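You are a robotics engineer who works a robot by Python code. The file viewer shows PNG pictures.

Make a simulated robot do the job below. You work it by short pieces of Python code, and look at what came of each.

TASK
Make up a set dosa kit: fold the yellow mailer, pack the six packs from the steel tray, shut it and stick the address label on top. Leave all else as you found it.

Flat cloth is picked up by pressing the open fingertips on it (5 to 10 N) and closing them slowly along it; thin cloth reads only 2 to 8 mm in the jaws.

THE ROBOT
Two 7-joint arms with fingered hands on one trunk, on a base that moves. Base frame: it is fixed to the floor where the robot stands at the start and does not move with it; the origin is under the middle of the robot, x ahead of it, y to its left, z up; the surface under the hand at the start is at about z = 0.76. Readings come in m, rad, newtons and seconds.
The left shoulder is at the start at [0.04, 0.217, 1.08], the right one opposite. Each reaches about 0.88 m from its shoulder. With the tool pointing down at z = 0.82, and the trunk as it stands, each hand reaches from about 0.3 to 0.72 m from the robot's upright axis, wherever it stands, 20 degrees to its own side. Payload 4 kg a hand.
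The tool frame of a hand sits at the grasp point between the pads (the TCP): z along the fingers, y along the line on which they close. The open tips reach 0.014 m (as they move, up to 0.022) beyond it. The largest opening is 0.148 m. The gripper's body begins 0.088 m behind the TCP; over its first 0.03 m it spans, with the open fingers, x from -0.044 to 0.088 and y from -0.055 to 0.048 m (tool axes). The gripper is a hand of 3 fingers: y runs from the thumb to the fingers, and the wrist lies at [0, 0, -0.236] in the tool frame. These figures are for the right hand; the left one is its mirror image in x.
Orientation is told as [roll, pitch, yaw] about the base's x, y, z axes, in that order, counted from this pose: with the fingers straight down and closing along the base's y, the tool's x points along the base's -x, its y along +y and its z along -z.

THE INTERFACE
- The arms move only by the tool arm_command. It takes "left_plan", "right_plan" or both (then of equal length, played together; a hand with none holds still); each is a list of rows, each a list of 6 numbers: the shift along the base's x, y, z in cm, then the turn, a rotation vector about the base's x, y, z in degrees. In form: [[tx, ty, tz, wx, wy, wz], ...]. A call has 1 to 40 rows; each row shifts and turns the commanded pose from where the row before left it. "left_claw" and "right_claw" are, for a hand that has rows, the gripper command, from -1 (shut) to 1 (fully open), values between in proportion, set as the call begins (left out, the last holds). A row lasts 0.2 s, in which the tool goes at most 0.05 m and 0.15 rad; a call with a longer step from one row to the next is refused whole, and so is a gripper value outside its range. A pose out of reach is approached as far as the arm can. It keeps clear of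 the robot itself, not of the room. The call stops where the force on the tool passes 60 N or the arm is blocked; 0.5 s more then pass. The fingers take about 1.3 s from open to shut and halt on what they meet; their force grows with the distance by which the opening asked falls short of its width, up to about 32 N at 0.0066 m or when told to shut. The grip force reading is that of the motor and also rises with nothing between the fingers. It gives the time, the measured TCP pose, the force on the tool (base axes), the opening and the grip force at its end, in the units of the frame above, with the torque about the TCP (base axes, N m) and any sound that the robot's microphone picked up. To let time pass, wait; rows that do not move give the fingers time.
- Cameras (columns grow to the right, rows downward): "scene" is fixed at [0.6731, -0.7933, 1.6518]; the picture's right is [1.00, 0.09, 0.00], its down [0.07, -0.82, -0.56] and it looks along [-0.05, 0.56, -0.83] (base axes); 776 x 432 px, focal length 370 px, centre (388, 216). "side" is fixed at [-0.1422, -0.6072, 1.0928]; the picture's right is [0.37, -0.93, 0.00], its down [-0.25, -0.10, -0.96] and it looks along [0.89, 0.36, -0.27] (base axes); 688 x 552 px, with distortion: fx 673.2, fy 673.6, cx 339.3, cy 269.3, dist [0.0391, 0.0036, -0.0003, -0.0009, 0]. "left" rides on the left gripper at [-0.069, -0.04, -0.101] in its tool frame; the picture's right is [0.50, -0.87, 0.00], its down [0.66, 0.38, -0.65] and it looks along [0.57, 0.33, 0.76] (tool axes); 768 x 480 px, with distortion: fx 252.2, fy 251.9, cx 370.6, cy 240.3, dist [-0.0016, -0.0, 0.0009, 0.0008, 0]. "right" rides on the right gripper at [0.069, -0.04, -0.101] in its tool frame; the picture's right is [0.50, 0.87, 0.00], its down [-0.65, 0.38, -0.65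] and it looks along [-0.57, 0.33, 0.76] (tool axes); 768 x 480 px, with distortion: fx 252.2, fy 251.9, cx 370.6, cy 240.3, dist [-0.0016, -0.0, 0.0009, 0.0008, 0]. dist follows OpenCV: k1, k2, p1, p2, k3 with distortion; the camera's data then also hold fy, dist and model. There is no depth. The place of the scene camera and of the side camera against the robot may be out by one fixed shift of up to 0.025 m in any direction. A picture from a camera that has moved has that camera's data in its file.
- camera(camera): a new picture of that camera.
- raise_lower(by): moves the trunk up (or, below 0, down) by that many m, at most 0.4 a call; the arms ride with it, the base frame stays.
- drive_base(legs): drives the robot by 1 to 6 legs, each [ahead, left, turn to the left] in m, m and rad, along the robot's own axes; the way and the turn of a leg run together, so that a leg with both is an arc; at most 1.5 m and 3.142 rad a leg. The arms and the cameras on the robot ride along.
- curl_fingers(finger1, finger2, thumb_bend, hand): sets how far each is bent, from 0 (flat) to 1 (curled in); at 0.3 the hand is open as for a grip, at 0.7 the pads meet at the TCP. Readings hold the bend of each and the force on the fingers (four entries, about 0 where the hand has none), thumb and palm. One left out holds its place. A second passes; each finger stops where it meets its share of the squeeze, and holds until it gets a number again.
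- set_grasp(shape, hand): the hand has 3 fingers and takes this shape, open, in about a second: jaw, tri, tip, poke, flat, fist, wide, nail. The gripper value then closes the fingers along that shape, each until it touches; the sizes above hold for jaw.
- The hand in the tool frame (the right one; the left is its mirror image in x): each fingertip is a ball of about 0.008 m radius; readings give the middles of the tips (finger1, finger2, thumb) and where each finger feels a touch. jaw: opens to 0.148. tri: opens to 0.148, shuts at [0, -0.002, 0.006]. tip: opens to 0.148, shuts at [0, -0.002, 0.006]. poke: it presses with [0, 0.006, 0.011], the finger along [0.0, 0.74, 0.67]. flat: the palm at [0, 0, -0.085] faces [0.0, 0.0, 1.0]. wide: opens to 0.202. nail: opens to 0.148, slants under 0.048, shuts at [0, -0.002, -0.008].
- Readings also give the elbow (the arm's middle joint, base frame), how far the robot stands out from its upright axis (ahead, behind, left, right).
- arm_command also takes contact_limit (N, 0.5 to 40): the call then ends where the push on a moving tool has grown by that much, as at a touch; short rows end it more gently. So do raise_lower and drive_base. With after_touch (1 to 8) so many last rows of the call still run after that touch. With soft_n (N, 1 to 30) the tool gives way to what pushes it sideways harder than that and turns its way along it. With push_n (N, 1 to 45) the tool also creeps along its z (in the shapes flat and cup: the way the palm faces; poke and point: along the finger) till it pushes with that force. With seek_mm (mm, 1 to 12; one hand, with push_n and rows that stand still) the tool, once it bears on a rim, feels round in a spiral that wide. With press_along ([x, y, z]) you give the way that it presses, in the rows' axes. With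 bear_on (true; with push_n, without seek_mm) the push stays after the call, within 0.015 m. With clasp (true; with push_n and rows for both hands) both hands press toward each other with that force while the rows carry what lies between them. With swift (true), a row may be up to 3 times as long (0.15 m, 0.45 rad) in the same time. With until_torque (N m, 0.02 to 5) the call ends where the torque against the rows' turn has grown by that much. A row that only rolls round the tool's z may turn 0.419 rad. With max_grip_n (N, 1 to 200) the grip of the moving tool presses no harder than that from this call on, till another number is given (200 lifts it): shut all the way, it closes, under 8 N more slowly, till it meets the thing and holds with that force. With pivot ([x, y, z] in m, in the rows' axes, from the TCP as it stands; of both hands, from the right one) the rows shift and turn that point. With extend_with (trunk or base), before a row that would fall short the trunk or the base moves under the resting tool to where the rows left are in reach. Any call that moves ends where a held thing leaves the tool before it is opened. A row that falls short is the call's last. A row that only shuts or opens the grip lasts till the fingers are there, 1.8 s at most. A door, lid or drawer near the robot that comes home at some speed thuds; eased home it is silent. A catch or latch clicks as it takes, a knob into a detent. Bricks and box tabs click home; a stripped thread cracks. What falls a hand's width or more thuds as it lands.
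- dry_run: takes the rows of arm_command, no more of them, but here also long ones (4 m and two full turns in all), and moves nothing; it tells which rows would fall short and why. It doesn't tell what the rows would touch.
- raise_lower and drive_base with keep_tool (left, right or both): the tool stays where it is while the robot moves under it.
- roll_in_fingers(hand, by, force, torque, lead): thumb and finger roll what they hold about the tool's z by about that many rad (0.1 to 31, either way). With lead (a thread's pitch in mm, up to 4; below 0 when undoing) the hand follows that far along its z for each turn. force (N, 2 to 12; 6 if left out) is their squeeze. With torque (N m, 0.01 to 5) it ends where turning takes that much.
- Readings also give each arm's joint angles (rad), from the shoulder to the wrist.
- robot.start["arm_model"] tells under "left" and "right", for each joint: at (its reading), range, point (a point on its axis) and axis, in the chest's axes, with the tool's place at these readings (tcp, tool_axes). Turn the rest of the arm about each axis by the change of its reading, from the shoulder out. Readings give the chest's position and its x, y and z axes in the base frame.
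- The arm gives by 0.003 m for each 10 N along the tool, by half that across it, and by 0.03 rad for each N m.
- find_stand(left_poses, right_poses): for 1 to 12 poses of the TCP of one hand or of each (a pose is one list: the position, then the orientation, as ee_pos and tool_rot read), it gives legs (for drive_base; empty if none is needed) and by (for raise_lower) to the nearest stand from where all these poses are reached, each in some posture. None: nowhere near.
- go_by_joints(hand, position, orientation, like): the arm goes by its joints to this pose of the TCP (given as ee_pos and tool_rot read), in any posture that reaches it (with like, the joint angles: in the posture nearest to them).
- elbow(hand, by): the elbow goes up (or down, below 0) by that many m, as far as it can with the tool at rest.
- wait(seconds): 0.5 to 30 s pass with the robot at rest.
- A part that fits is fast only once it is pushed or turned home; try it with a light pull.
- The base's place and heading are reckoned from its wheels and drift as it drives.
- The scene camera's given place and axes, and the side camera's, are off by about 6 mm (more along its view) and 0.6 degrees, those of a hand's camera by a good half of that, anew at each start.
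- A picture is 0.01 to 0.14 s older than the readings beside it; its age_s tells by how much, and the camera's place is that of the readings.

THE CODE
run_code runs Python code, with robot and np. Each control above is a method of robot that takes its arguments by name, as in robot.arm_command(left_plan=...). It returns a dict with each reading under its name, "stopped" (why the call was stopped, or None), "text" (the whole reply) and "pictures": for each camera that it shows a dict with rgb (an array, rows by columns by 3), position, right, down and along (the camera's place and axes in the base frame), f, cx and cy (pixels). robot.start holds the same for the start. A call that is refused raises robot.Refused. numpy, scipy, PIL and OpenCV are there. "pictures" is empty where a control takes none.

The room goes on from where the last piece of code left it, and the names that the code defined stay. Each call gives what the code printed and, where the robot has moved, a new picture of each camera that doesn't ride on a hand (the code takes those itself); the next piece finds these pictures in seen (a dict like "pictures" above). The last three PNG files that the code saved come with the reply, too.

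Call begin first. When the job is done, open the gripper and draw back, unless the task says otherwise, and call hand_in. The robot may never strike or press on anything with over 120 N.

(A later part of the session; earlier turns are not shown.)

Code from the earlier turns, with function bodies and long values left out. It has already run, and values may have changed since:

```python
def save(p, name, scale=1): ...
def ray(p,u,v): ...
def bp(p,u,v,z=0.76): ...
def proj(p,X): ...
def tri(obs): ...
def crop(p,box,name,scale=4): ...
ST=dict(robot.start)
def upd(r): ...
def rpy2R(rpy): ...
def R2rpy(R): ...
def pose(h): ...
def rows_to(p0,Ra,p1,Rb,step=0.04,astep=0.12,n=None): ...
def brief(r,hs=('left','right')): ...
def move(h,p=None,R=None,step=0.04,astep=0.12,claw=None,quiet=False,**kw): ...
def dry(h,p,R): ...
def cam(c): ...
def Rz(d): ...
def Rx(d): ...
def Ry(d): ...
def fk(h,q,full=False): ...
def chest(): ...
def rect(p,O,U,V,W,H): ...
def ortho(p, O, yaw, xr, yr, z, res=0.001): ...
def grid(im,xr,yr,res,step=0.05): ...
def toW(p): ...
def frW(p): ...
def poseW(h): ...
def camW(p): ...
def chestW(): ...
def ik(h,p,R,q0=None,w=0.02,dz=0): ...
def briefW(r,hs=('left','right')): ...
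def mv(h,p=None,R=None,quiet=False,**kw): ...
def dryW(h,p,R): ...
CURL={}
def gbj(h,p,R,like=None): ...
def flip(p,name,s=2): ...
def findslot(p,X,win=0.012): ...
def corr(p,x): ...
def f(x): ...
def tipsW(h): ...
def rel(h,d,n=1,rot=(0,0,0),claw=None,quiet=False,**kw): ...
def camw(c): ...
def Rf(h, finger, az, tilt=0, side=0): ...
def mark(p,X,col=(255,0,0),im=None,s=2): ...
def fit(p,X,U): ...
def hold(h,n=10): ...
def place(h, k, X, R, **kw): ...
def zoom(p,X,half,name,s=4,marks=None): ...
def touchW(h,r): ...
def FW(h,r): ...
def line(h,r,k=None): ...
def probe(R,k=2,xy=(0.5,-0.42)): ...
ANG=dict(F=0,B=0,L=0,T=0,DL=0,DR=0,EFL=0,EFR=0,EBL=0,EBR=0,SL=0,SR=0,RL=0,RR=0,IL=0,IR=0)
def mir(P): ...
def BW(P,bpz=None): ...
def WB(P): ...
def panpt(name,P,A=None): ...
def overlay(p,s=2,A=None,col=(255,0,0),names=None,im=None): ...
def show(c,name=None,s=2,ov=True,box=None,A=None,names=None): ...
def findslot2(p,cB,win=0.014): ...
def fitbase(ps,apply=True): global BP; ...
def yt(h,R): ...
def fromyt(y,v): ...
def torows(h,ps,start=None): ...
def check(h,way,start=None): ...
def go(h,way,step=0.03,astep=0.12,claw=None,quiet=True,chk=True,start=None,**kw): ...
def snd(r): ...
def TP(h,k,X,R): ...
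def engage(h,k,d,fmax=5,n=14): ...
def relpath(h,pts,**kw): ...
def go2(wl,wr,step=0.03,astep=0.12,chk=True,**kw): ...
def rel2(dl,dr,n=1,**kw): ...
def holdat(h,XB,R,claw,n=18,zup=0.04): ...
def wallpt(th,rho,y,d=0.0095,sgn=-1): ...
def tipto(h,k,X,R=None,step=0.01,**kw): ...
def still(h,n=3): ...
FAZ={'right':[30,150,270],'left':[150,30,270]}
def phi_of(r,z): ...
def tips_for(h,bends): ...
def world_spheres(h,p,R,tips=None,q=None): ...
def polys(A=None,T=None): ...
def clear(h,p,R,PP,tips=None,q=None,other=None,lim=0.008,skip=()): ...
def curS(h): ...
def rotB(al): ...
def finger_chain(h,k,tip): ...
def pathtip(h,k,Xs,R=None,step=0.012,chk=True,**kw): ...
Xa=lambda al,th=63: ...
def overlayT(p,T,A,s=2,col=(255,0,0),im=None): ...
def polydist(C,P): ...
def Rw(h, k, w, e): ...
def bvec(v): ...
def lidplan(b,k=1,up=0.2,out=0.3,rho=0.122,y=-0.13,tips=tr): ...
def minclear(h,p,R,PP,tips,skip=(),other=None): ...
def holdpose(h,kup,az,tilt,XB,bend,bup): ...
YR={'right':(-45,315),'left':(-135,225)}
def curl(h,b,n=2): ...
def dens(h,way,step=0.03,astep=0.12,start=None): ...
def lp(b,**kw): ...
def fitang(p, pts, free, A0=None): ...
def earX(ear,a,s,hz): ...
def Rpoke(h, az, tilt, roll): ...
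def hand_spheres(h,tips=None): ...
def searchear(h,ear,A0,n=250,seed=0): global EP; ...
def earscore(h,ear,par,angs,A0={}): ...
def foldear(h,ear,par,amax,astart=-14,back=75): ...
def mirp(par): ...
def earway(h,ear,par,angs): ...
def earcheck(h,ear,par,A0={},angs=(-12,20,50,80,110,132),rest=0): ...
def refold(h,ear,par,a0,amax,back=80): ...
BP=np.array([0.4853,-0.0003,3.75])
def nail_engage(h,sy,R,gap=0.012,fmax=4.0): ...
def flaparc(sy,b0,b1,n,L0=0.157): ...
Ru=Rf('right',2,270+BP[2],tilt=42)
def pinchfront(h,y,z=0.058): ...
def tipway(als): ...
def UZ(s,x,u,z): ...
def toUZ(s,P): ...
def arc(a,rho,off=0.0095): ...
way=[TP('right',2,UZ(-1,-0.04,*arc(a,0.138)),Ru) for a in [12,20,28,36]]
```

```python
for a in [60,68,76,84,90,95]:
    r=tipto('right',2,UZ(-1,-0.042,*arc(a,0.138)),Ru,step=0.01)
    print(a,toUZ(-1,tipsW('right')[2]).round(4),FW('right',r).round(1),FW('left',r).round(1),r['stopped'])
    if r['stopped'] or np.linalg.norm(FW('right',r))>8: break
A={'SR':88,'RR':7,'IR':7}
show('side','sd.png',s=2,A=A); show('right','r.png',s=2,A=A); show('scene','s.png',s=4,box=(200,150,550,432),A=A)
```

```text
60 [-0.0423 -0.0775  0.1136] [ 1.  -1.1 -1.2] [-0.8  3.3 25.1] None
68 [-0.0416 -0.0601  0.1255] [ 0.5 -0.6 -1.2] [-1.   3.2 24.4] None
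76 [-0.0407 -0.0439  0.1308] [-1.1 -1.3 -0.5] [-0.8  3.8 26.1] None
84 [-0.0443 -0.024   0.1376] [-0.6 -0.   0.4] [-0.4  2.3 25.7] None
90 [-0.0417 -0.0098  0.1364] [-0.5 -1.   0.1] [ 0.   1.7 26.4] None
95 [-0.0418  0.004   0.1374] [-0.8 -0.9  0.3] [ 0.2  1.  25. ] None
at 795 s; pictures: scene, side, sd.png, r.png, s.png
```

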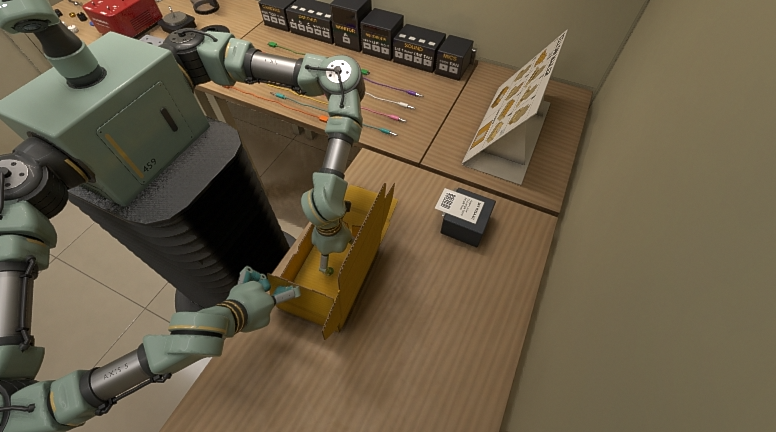

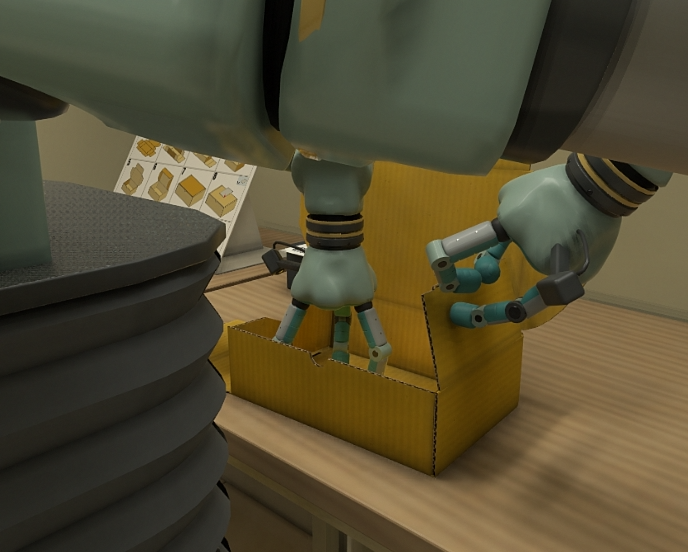

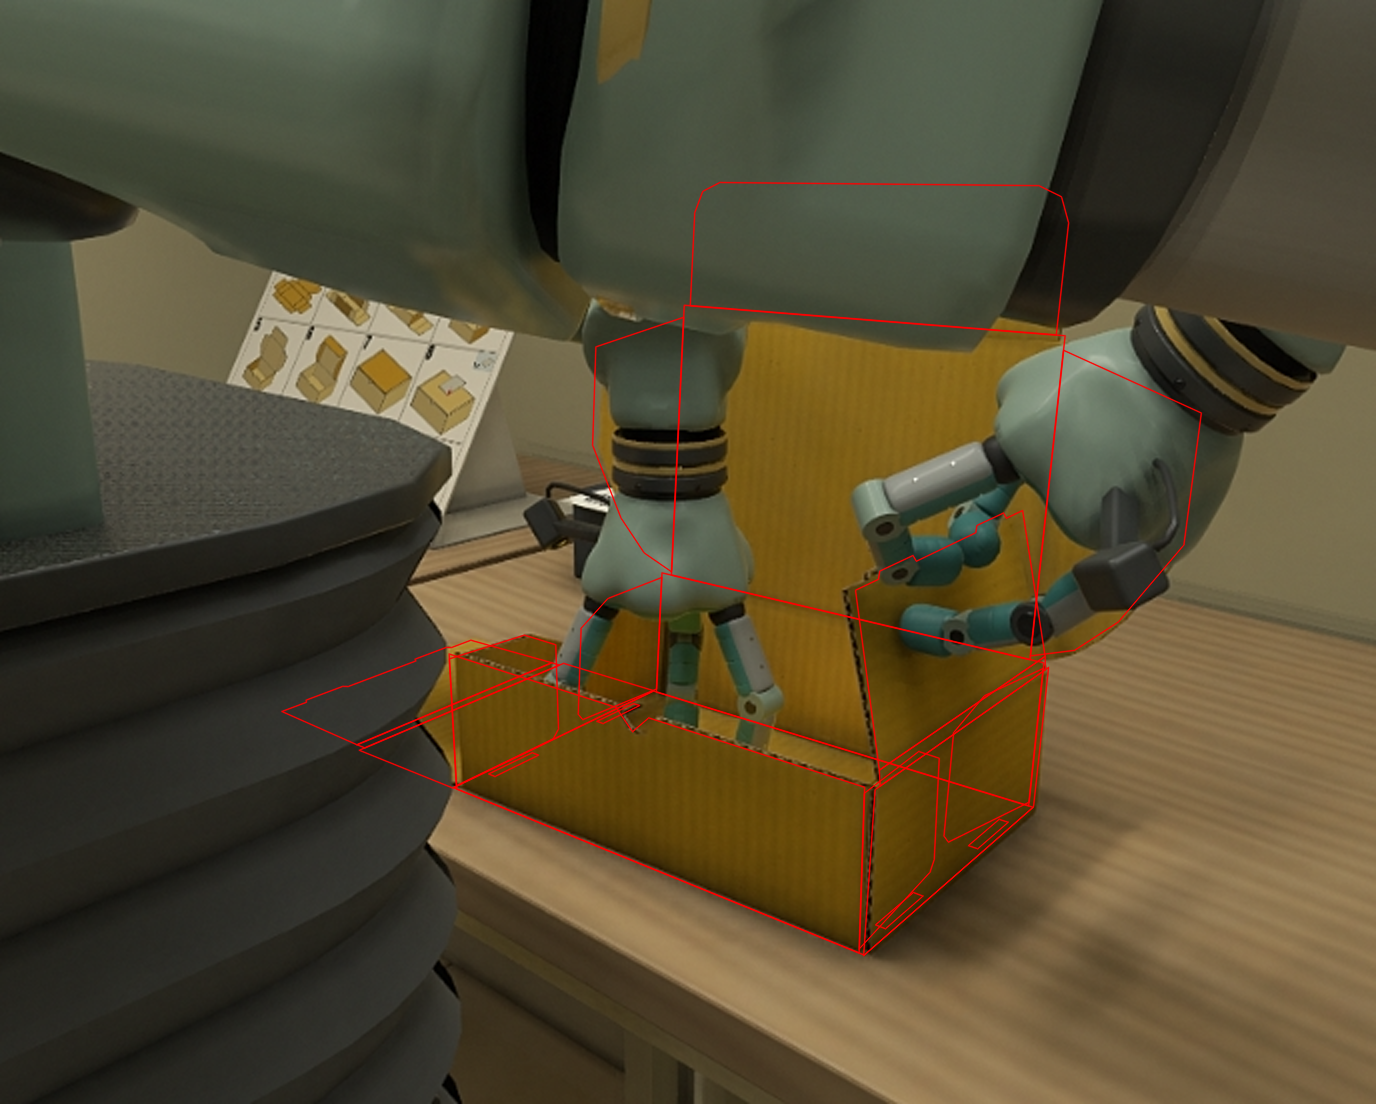

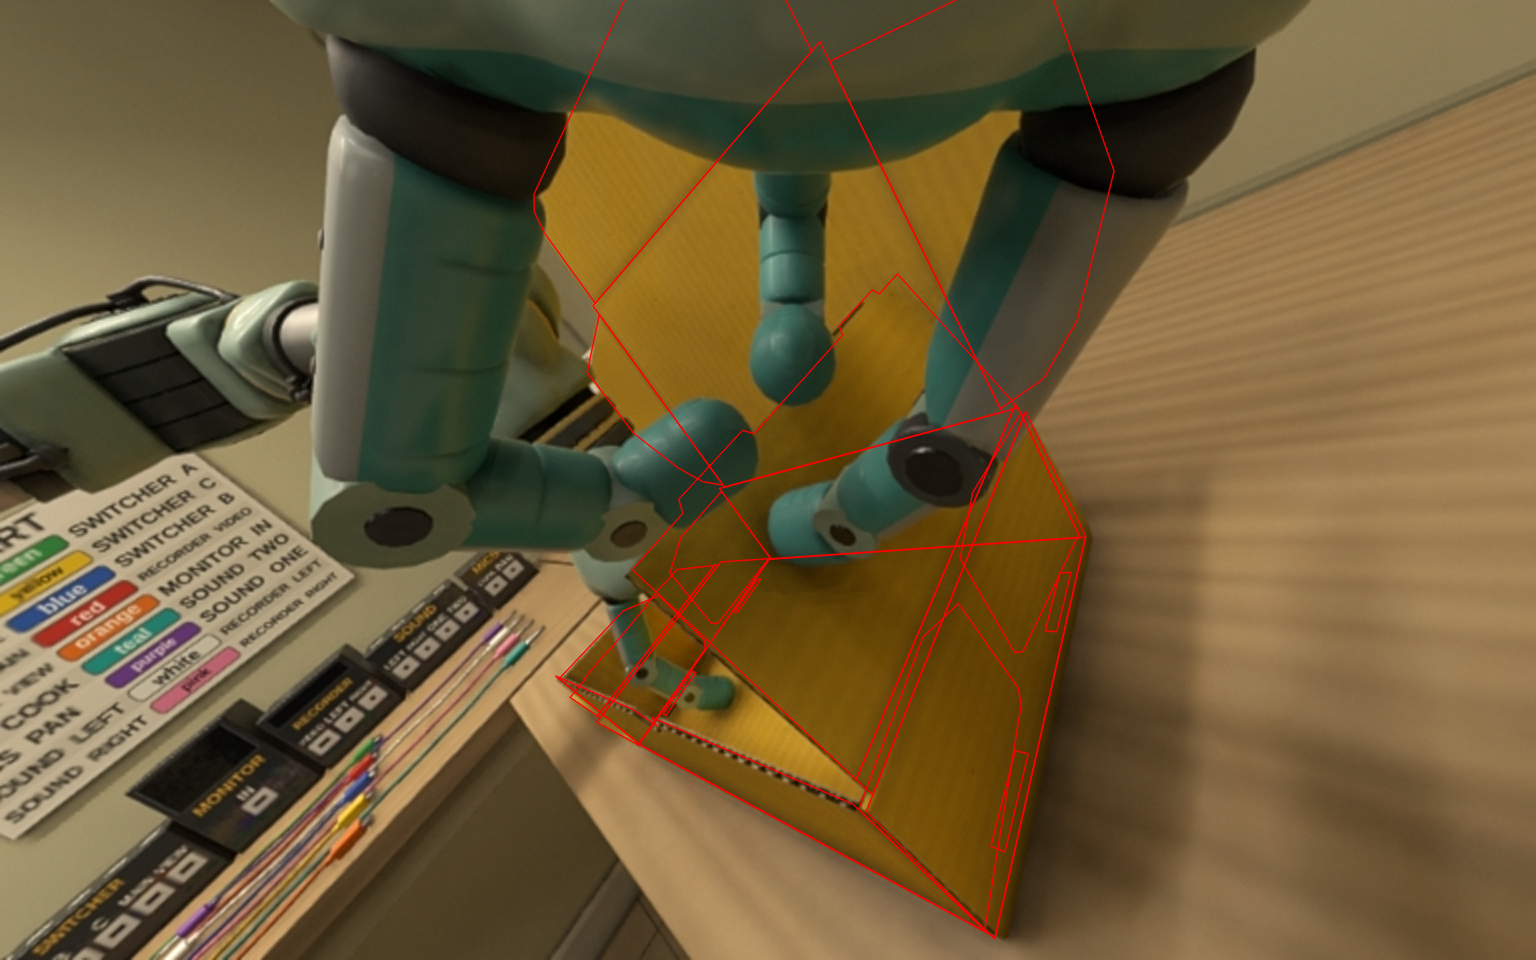

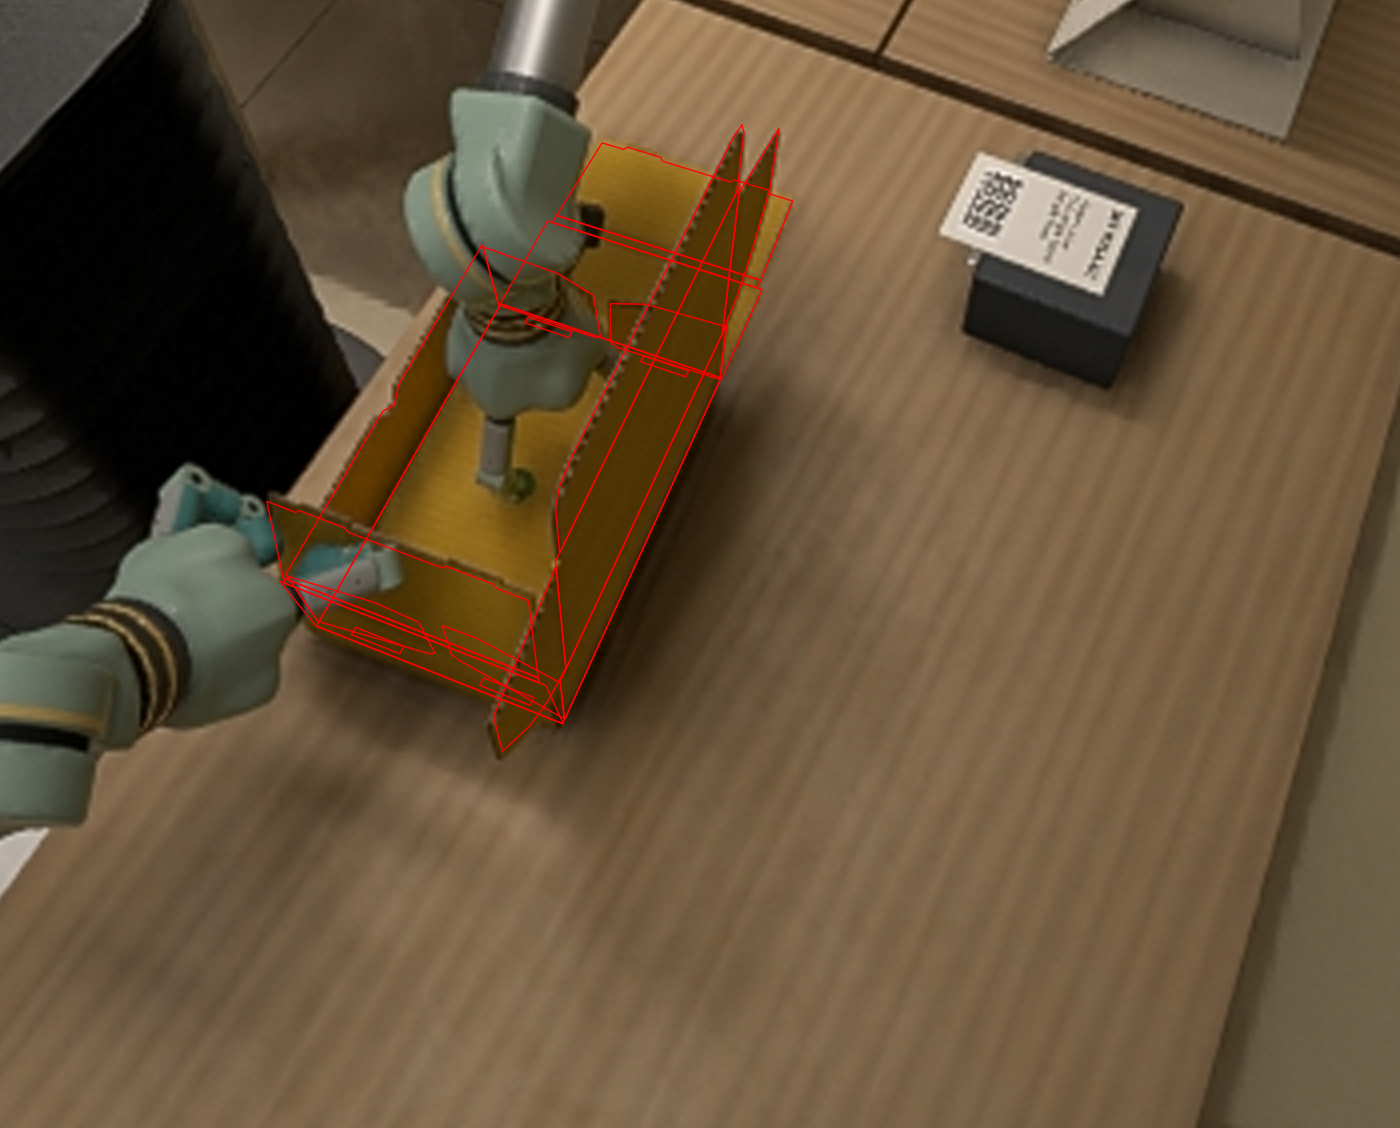

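```python
r=pathtip('right',2,[UZ(-1,-0.042,*arc(a,0.140)) for a in [85,75,65,55,48]]+[UZ(-1,-0.042,-0.135,0.10),UZ(-1,-0.042,-0.17,0.11)],Ru,step=0.012)
print(FW('right',r).round(1),r['stopped'])
A={'SR':52,'RR':0,'IR':0}
ps=show('side','sd.png',s=2,A=A); show('scene','s.png',s=4,box=(200,150,550,432),A=A)
```

```text
[-0.5 -0.2 -0.5] None
at 800 s; pictures: scene, side, sd.png, s.png
```

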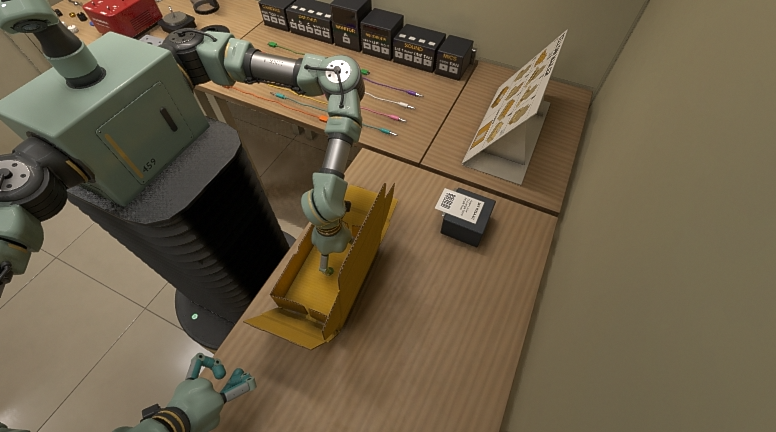

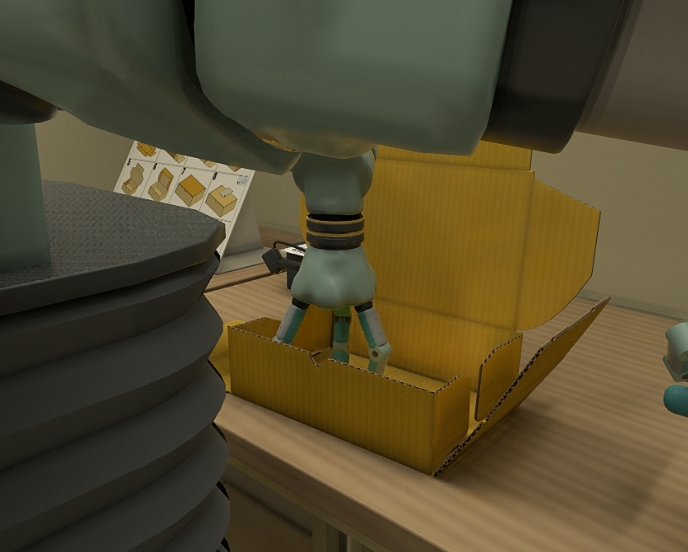

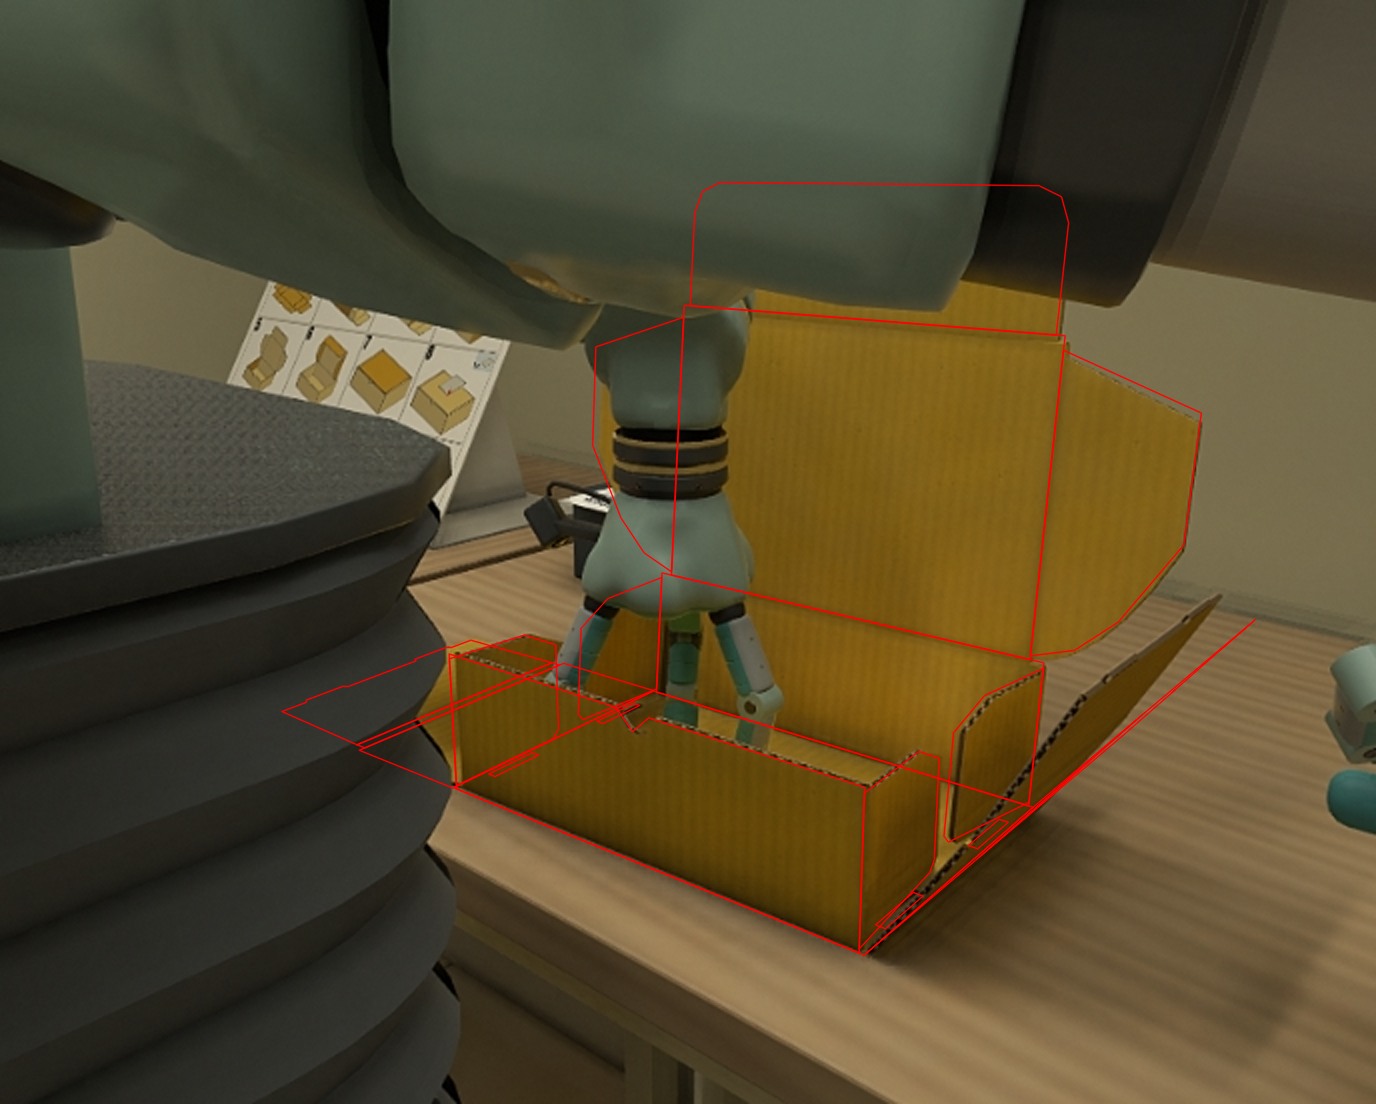

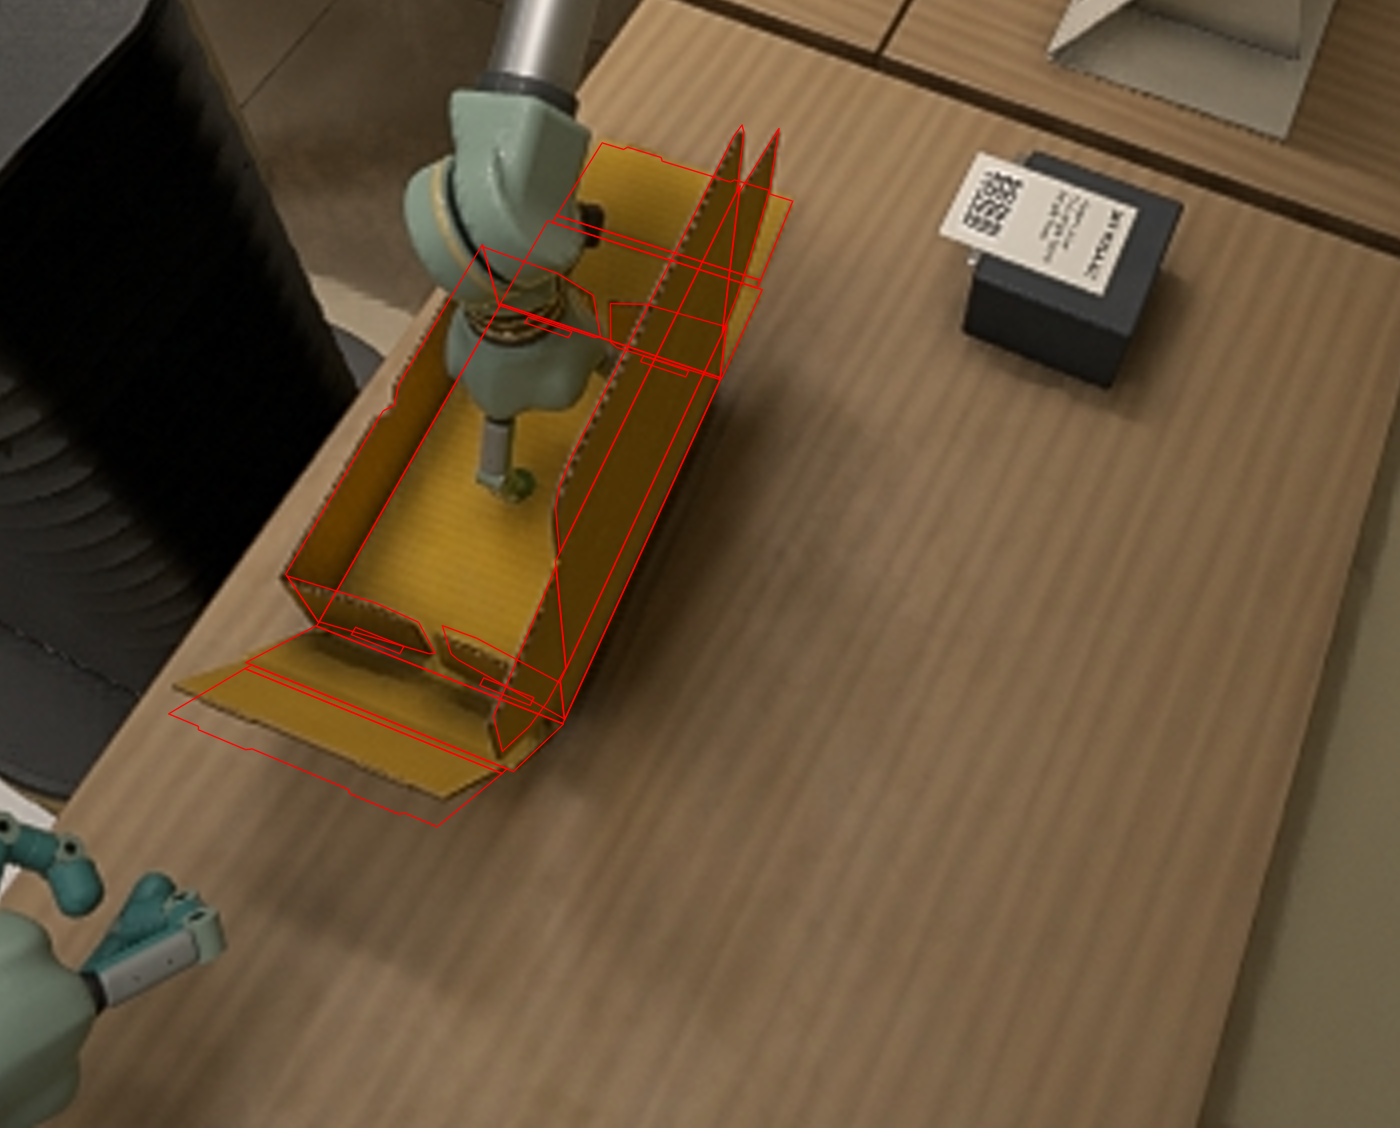

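```python
ANG.update(SR=57,RR=2,IR=2)
def Rroll(h,t):
    s=-1 if h=='right' else 1
    return Rf(h,1,(90 if h=='right' else 270)+BP[2],tilt=-t)
print(yt('right',Rroll('right',45)),yt('right',Ru), ST['right_joint angles'])
way=[(UZ(-1,-0.02,-0.19,0.16),Ru),(UZ(-1,-0.02,-0.19,0.16),Rroll('right',45))]
print(check('right',way))
go('right',way[:1])
upd(robot.set_grasp(shape='jaw',hand='right'))
JT={}
for c in [0.2,0,-0.2,-0.35,-0.5,-0.6,-0.7,-0.8,-0.9,-1,-0.8,-0.5,-0.2,0.0]:
    r=rel('right',[0,0,0],n=3,claw=c,quiet=True)
    T=np.array(r['right_fingertips']); print(c,r['right_grip_width'],np.hypot(T[:,0],T[:,1]).round(4),T[:,2].round(4)); JT.setdefault(c,T)
```

```text
(np.float64(64.22102144020882), array([0.7833, 0.0578, 0.    ])) (np.float64(3.750000000000014), array([0.7315, 0.0479, 0.    ])) [1.182, 1.15, -1.281, 1.564, -1.459, 1.543, 1.321]
every row is in reach
0.2 0.0889 [0.0518 0.0521 0.0522] [0.0065 0.0058 0.0066]
0 0.0734 [0.045  0.0445 0.0449] [0.006  0.0057 0.0058]
-0.2 0.059 [0.0372 0.0374 0.0378] [0.006  0.0057 0.0064]
-0.35 0.0478 [0.0318 0.0324 0.0314] [0.0066 0.006  0.0058]
-0.5 0.0376 [0.0267 0.0259 0.0275] [0.0061 0.0055 0.0059]
-0.6 0.0294 [0.0231 0.022  0.0223] [0.0061 0.0056 0.0057]
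-0.7 0.0224 [0.0181 0.0183 0.0194] [0.0071 0.0059 0.0056]
-0.8 0.0145 [0.0147 0.0156 0.0146] [0.0061 0.0057 0.0054]
-0.9 0.0075 [0.0121 0.0112 0.012 ] [0.0062 0.0059 0.0059]
-1 0.0001 [0.0058 0.0071 0.0049] [0.0045 0.0067 0.0063]
-0.8 0.0134 [0.0148 0.015  0.0154] [0.0057 0.0057 0.0061]
-0.5 0.0359 [0.0258 0.0259 0.0259] [0.0056 0.0057 0.006 ]
-0.2 0.0579 [0.0376 0.0379 0.0361] [0.0063 0.0061 0.0062]
0.0 0.073 [0.0437 0.0451 0.0451] [0.006  0.0059 0.0067]
at 824 s; pictures: scene, side
```

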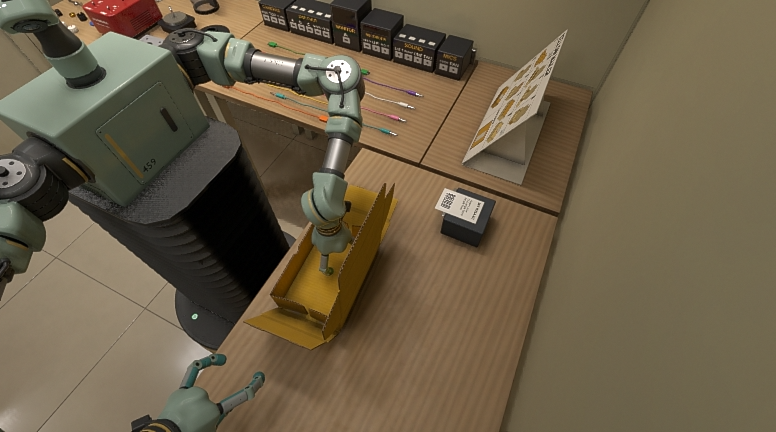

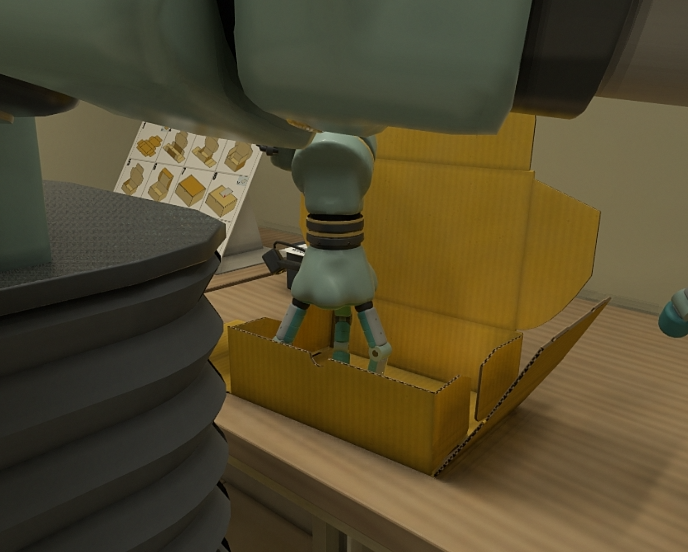

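```python
def jtips(h,r): return [np.array([np.cos(np.radians(a))*r,np.sin(np.radians(a))*r,0.006]) for a in FAZ[h]]
def r2c(r): return float(np.clip((r-0.008)/0.037-1,-1,1))
def rollT(w,rr,ir,s,off=0.0095):
    d=lambda a:np.array([-np.cos(np.radians(a)),np.sin(np.radians(a))]); n=lambda a:np.array([-np.sin(np.radians(a)),-np.cos(np.radians(a))])
    return 0.078*d(w)+0.007*d(w+rr)+s*d(w+rr+ir)+off*n(w+rr+ir)
def rollpose(h,x,T,t,r):
    s=-1 if h=='right' else 1; R=Rroll(h,t); tp=jtips(h,r)
    return UZ(s,x,*T)-R@tp[1],R,tp
# w, rr, ir, s, tilt, r(None=from wall contact)
RP=[(57,2,2,0.056,45,0.045,0.02),(57,2,2,0.056,45,0.045,0.0095),(70,7,7,0.056,45,0.045,0.0095),(88,8,8,0.054,45,0.045,0.0095),(89,15,15,0.050,45,0.045,0.0095),
    (89,25,20,0.046,42,None,0.0095),(89,38,22,0.044,37,None,0.0095),(89,52,23,0.042,31,None,0.0095),(89,66,24,0.040,25,None,0.0095),(89,80,25,0.040,19,None,0.0095),(89,88,32,0.040,13,None,0.0095),(89,90,45,0.040,8,None,0.0095),(89,90,60,0.040,4,None,0.0095),(89,90,75,0.040,0,None,0.0095),(90,90,90,0.040,0,None,0.0095)]
def rollplan(h,x,RP=RP,pr=True):
    s=-1 if h=='right' else 1; o='left' if h=='right' else 'right'; S='R' if h=='right' else 'L'; out=[]; q=None
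    for w,rr,ir,ss,t,r,off in RP:
        T=rollT(w,rr,ir,ss,off)
        if r is None: r=(T[0]+0.0105)/np.cos(np.radians(t))/1.5
        p,R,tp=rollpose(h,x,T,t,r); out.append((p,R,r,T,dict(zip(['S'+S,'R'+S,'I'+S],(w,rr,ir)))))
        if pr:
            q,e1,e2=ik(h,p,R,q)
            O=toUZ(s,p+R@tp[0])
            print(w,rr+ir,'T',T.round(3),'O',O.round(3),'r %.3f'%r,'ik %.3f'%e1,clear(h,p,R,polys(out[-1][4]),tips=tp,q=q,other=curS(o)))
    return out
PL=rollplan('right',-0.01)
print(check('right',[(p,R) for p,R,*_ in PL]))
```

```text
57 4 T [-0.091  0.111] O [-0.049 -0.138  0.063] r 0.045 ik 0.000 f1dist/IR 8
57 4 T [-0.082  0.116] O [-0.049 -0.129  0.068] r 0.045 ik 0.000 f1dist/IR -3, f1mid/IR 0, f1tip/IR 0
70 14 T [-0.044  0.135] O [-0.049 -0.091  0.087] r 0.045 ik 0.000 f1tip/IR 1, f1dist/IR 1, f1mid/IR 8
88 16 T [0.002 0.14 ] O [-0.049 -0.046  0.092] r 0.045 ik 0.000 f1tip/IR 0, f1dist/IR 3
89 30 T [0.016 0.133] O [-0.049 -0.031  0.085] r 0.045 ik 0.000 f1tip/IR 1, f1dist/IR 4
89 45 T [0.027 0.124] O [-0.039 -0.01   0.091] r 0.033 ik 0.000 f1tip/IR 1, f1dist/IR 4, f2tip/IR 5, f0tip/IR 5, f0tip/RR 5, f2tip/RR 5, f0tip/SR 7
89 60 T [0.036 0.114] O [-0.043 -0.011  0.08 ] r 0.039 ik 0.000 f2tip/RR 0, f0tip/RR 0, f0tip/SR 0, f2tip/SR 0, f1tip/IR 1, f2dist/RR 4, f0dist/RR 4
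89 75 T [0.042 0.103] O [-0.045 -0.01   0.072] r 0.041 ik 0.000 f0tip/SR 0, f2tip/SR 0, f1tip/IR 0, f0tip/RR 2, f2tip/RR 2, f0dist/SR 3, f2dist/SR 3
89 90 T [0.045 0.091] O [-0.045 -0.011  0.065] r 0.041 ik 0.000 f0tip/SR 0, f2tip/SR 0, f1tip/IR 1, f0dist/SR 3, f2dist/SR 3, f1dist/IR 5, f0dist/RR 6
89 105 T [0.047 0.079] O [-0.045 -0.01   0.059] r 0.040 ik 0.000 f0tip/SR 0, f2tip/SR 0, f1tip/IR 0, f0dist/SR 3, f2dist/SR 3, f1dist/IR 5, f0tip/EFR 7
89 120 T [0.045 0.067] O [-0.043 -0.01   0.054] r 0.038 ik 0.000 f1tip/IR 1, f0tip/SR 1, f2tip/SR 1, f0dist/SR 2, f2dist/SR 2, f1dist/IR 5, f0tip/EFR 8
89 135 T [0.041 0.057] O [-0.04  -0.011  0.05 ] r 0.035 ik 0.000 f1tip/IR 0, f0tip/SR 1, f2tip/SR 1, f0dist/SR 2, f2dist/SR 2, f1dist/IR 5, f0tip/EFR 8
89 150 T [0.034 0.049] O [-0.036 -0.01   0.046] r 0.030 ik 0.000 f1tip/IR 0, f0tip/SR 1, f2tip/SR 1, f0dist/SR 2, f2dist/SR 2, f1dist/IR 5, f0mid/SR 8
89 165 T [0.026 0.042] O [-0.031 -0.01   0.042] r 0.024 ik 0.000 f1tip/IR 0, f0tip/SR 1, f2tip/SR 1, f0dist/SR 2, f2dist/SR 2, f1dist/IR 4, f0mid/SR 7
90 180 T [0.016 0.038] O [-0.026 -0.01   0.038] r 0.018 ik 0.000 f1tip/EFR -2, f1tip/IR 0, f1dist/EFR 1, f2tip/SR 1, f0tip/SR 1, f0dist/SR 2, f2dist/SR 2
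every row is in reach
at 824 s; pictures: scene, side
```

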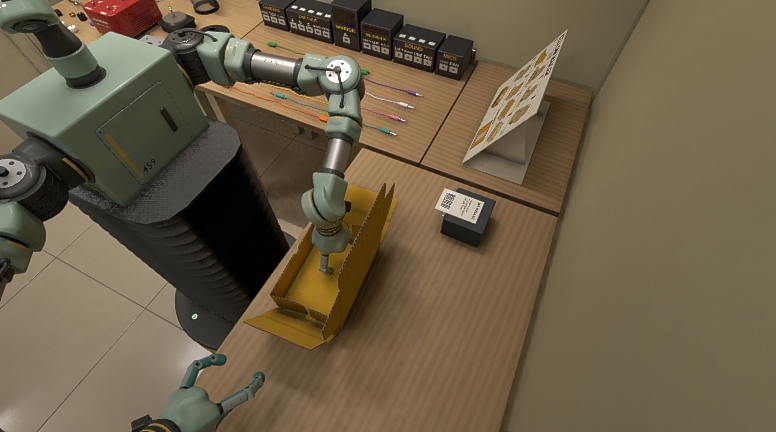

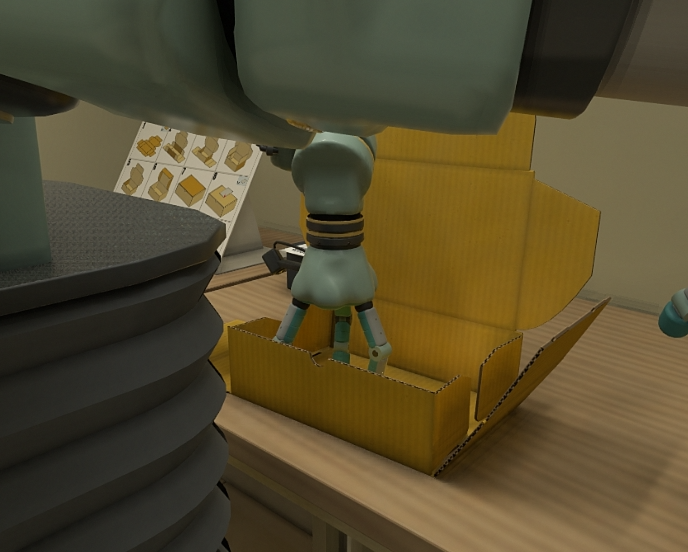

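```python
RP=[(57,2,2,0.056,45,0.045,0.035),(57,2,2,0.056,45,0.045,0.013),(70,7,7,0.056,45,0.045,0.0095),(80,8,8,0.055,45,0.045,0.0095),(88,8,8,0.054,45,0.045,0.0095),(89,15,15,0.050,45,0.045,0.0095),
    (89,25,20,0.047,42,0.045,0.0095),(89,38,22,0.046,37,0.045,0.0095),(89,52,23,0.045,31,0.045,0.0095),(89,66,24,0.044,25,None,0.0095),(89,80,25,0.043,19,None,0.0095),(89,88,32,0.043,13,None,0.0095),(89,90,45,0.043,8,None,0.0095),(89,90,60,0.043,4,None,0.0095),(89,90,75,0.043,0,None,0.0095),(90,90,90,0.043,0,None,0.0095)]
PL=rollplan('right',-0.01,RP,pr=False)
def rollstep(h,i,PL,step=0.008):
    p,R,r_,T,A=PL[i]; s=-1 if h=='right' else 1; o='left' if h=='right' else 'right'
    r=go(h,[(p,R)],step=step,astep=0.06,claw=r2c(r_),chk=False)
    U=toUZ(s,tipsW(h))
    print(i,list(A.values()),'T want',T.round(3),'is',U[1,1:].round(4),'O',U[0,1:].round(4),U[2,1:].round(4),'F',FW(h,r).round(1),'ff',np.round(r[h+'_finger forces'],1).tolist(),'o',FW(o,r).round(1),r['stopped'] or '')
    return r
go('right',[(UZ(-1,-0.02,-0.19,0.14),Rroll('right',45)),(PL[0][0]+bvec([0,-0.03,-0.01]),PL[0][1])],claw=0.0)
for i in range(8):
    r=rollstep('right',i,PL)
    if r['stopped'] or np.linalg.norm(FW('right',r))>10: break
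A=PL[i][4]
show('side','sd.png',s=2,A=A); show('right','r.png',s=2,A=A); show('scene','s.png',s=4,box=(200,150,550,432),A=A)
```

```text
0 [57, 2, 2] T want [-0.104  0.103] is [-0.1028  0.104 ] O [-0.1503  0.0563] [-0.1499  0.0558] F [-0.4  0.3  0.5] ff [0.1, 0.1, 0.0, 0.1, 0.0, 0.0] o [-0.5  1.7 24.4] 
1 [57, 2, 2] T want [-0.085  0.114] is [-0.0866  0.114 ] O [-0.134   0.0669] [-0.134   0.0656] F [ 0.1 -0.8  0.5] ff [0.0, 0.2, 0.1, 0.0, 0.0, 0.0] o [-1.6  2.4 27.8] 
2 [70, 7, 7] T want [-0.044  0.135] is [-0.0434  0.136 ] O [-0.0911  0.0878] [-0.0909  0.0872] F [ 1.1 -0.  -1.4] ff [0.0, 0.4, 0.0, 0.0, 0.0, 0.1] o [-1.4  4.  26.7] 
3 [80, 8, 8] T want [-0.017  0.14 ] is [-0.0151  0.1387] O [-0.0628  0.0915] [-0.0626  0.091 ] F [ 0.2 -0.9 -0.4] ff [0.0, 0.5, 0.0, 0.0, 0.0, 0.1] o [-1.2  2.6 26.5] 
4 [88, 8, 8] T want [0.002 0.14 ] is [-0.0016  0.1391] O [-0.0481  0.0929] [-0.0477  0.0917] F [ 0.7 -1.6  0.7] ff [0.0, 0.7, 0.0, 0.0, 0.1, 0.1] o [-1.9  2.3 26.1] 
5 [89, 15, 15] T want [0.016 0.133] is [0.0172 0.1343] O [-0.031   0.0868] [-0.031   0.0859] F [ 1.  -1.5  1.7] ff [0.0, 2.3, 0.0, 0.0, 0.1, 0.0] o [-2.   2.5 26.9] 
6 [89, 25, 20] T want [0.027 0.125] is [0.0292 0.1277] O [-0.0205  0.0815] [-0.0204  0.0808] F [ 0.  -1.5  1.9] ff [0.1, 2.8, 0.1, 0.1, 0.0, 0.0] o [-0.5  2.1 25.7] 
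7 [89, 38, 22] T want [0.037 0.115] is [0.0391 0.1134] O [-0.0152  0.0732] [-0.0153  0.0726] F [0.8 0.1 1.9] ff [0.0, 2.1, 0.0, 0.0, 0.0, 0.0] o [-1.   2.1 26.9]
at 838 s; pictures: scene, side, sd.png, r.png, s.png
```

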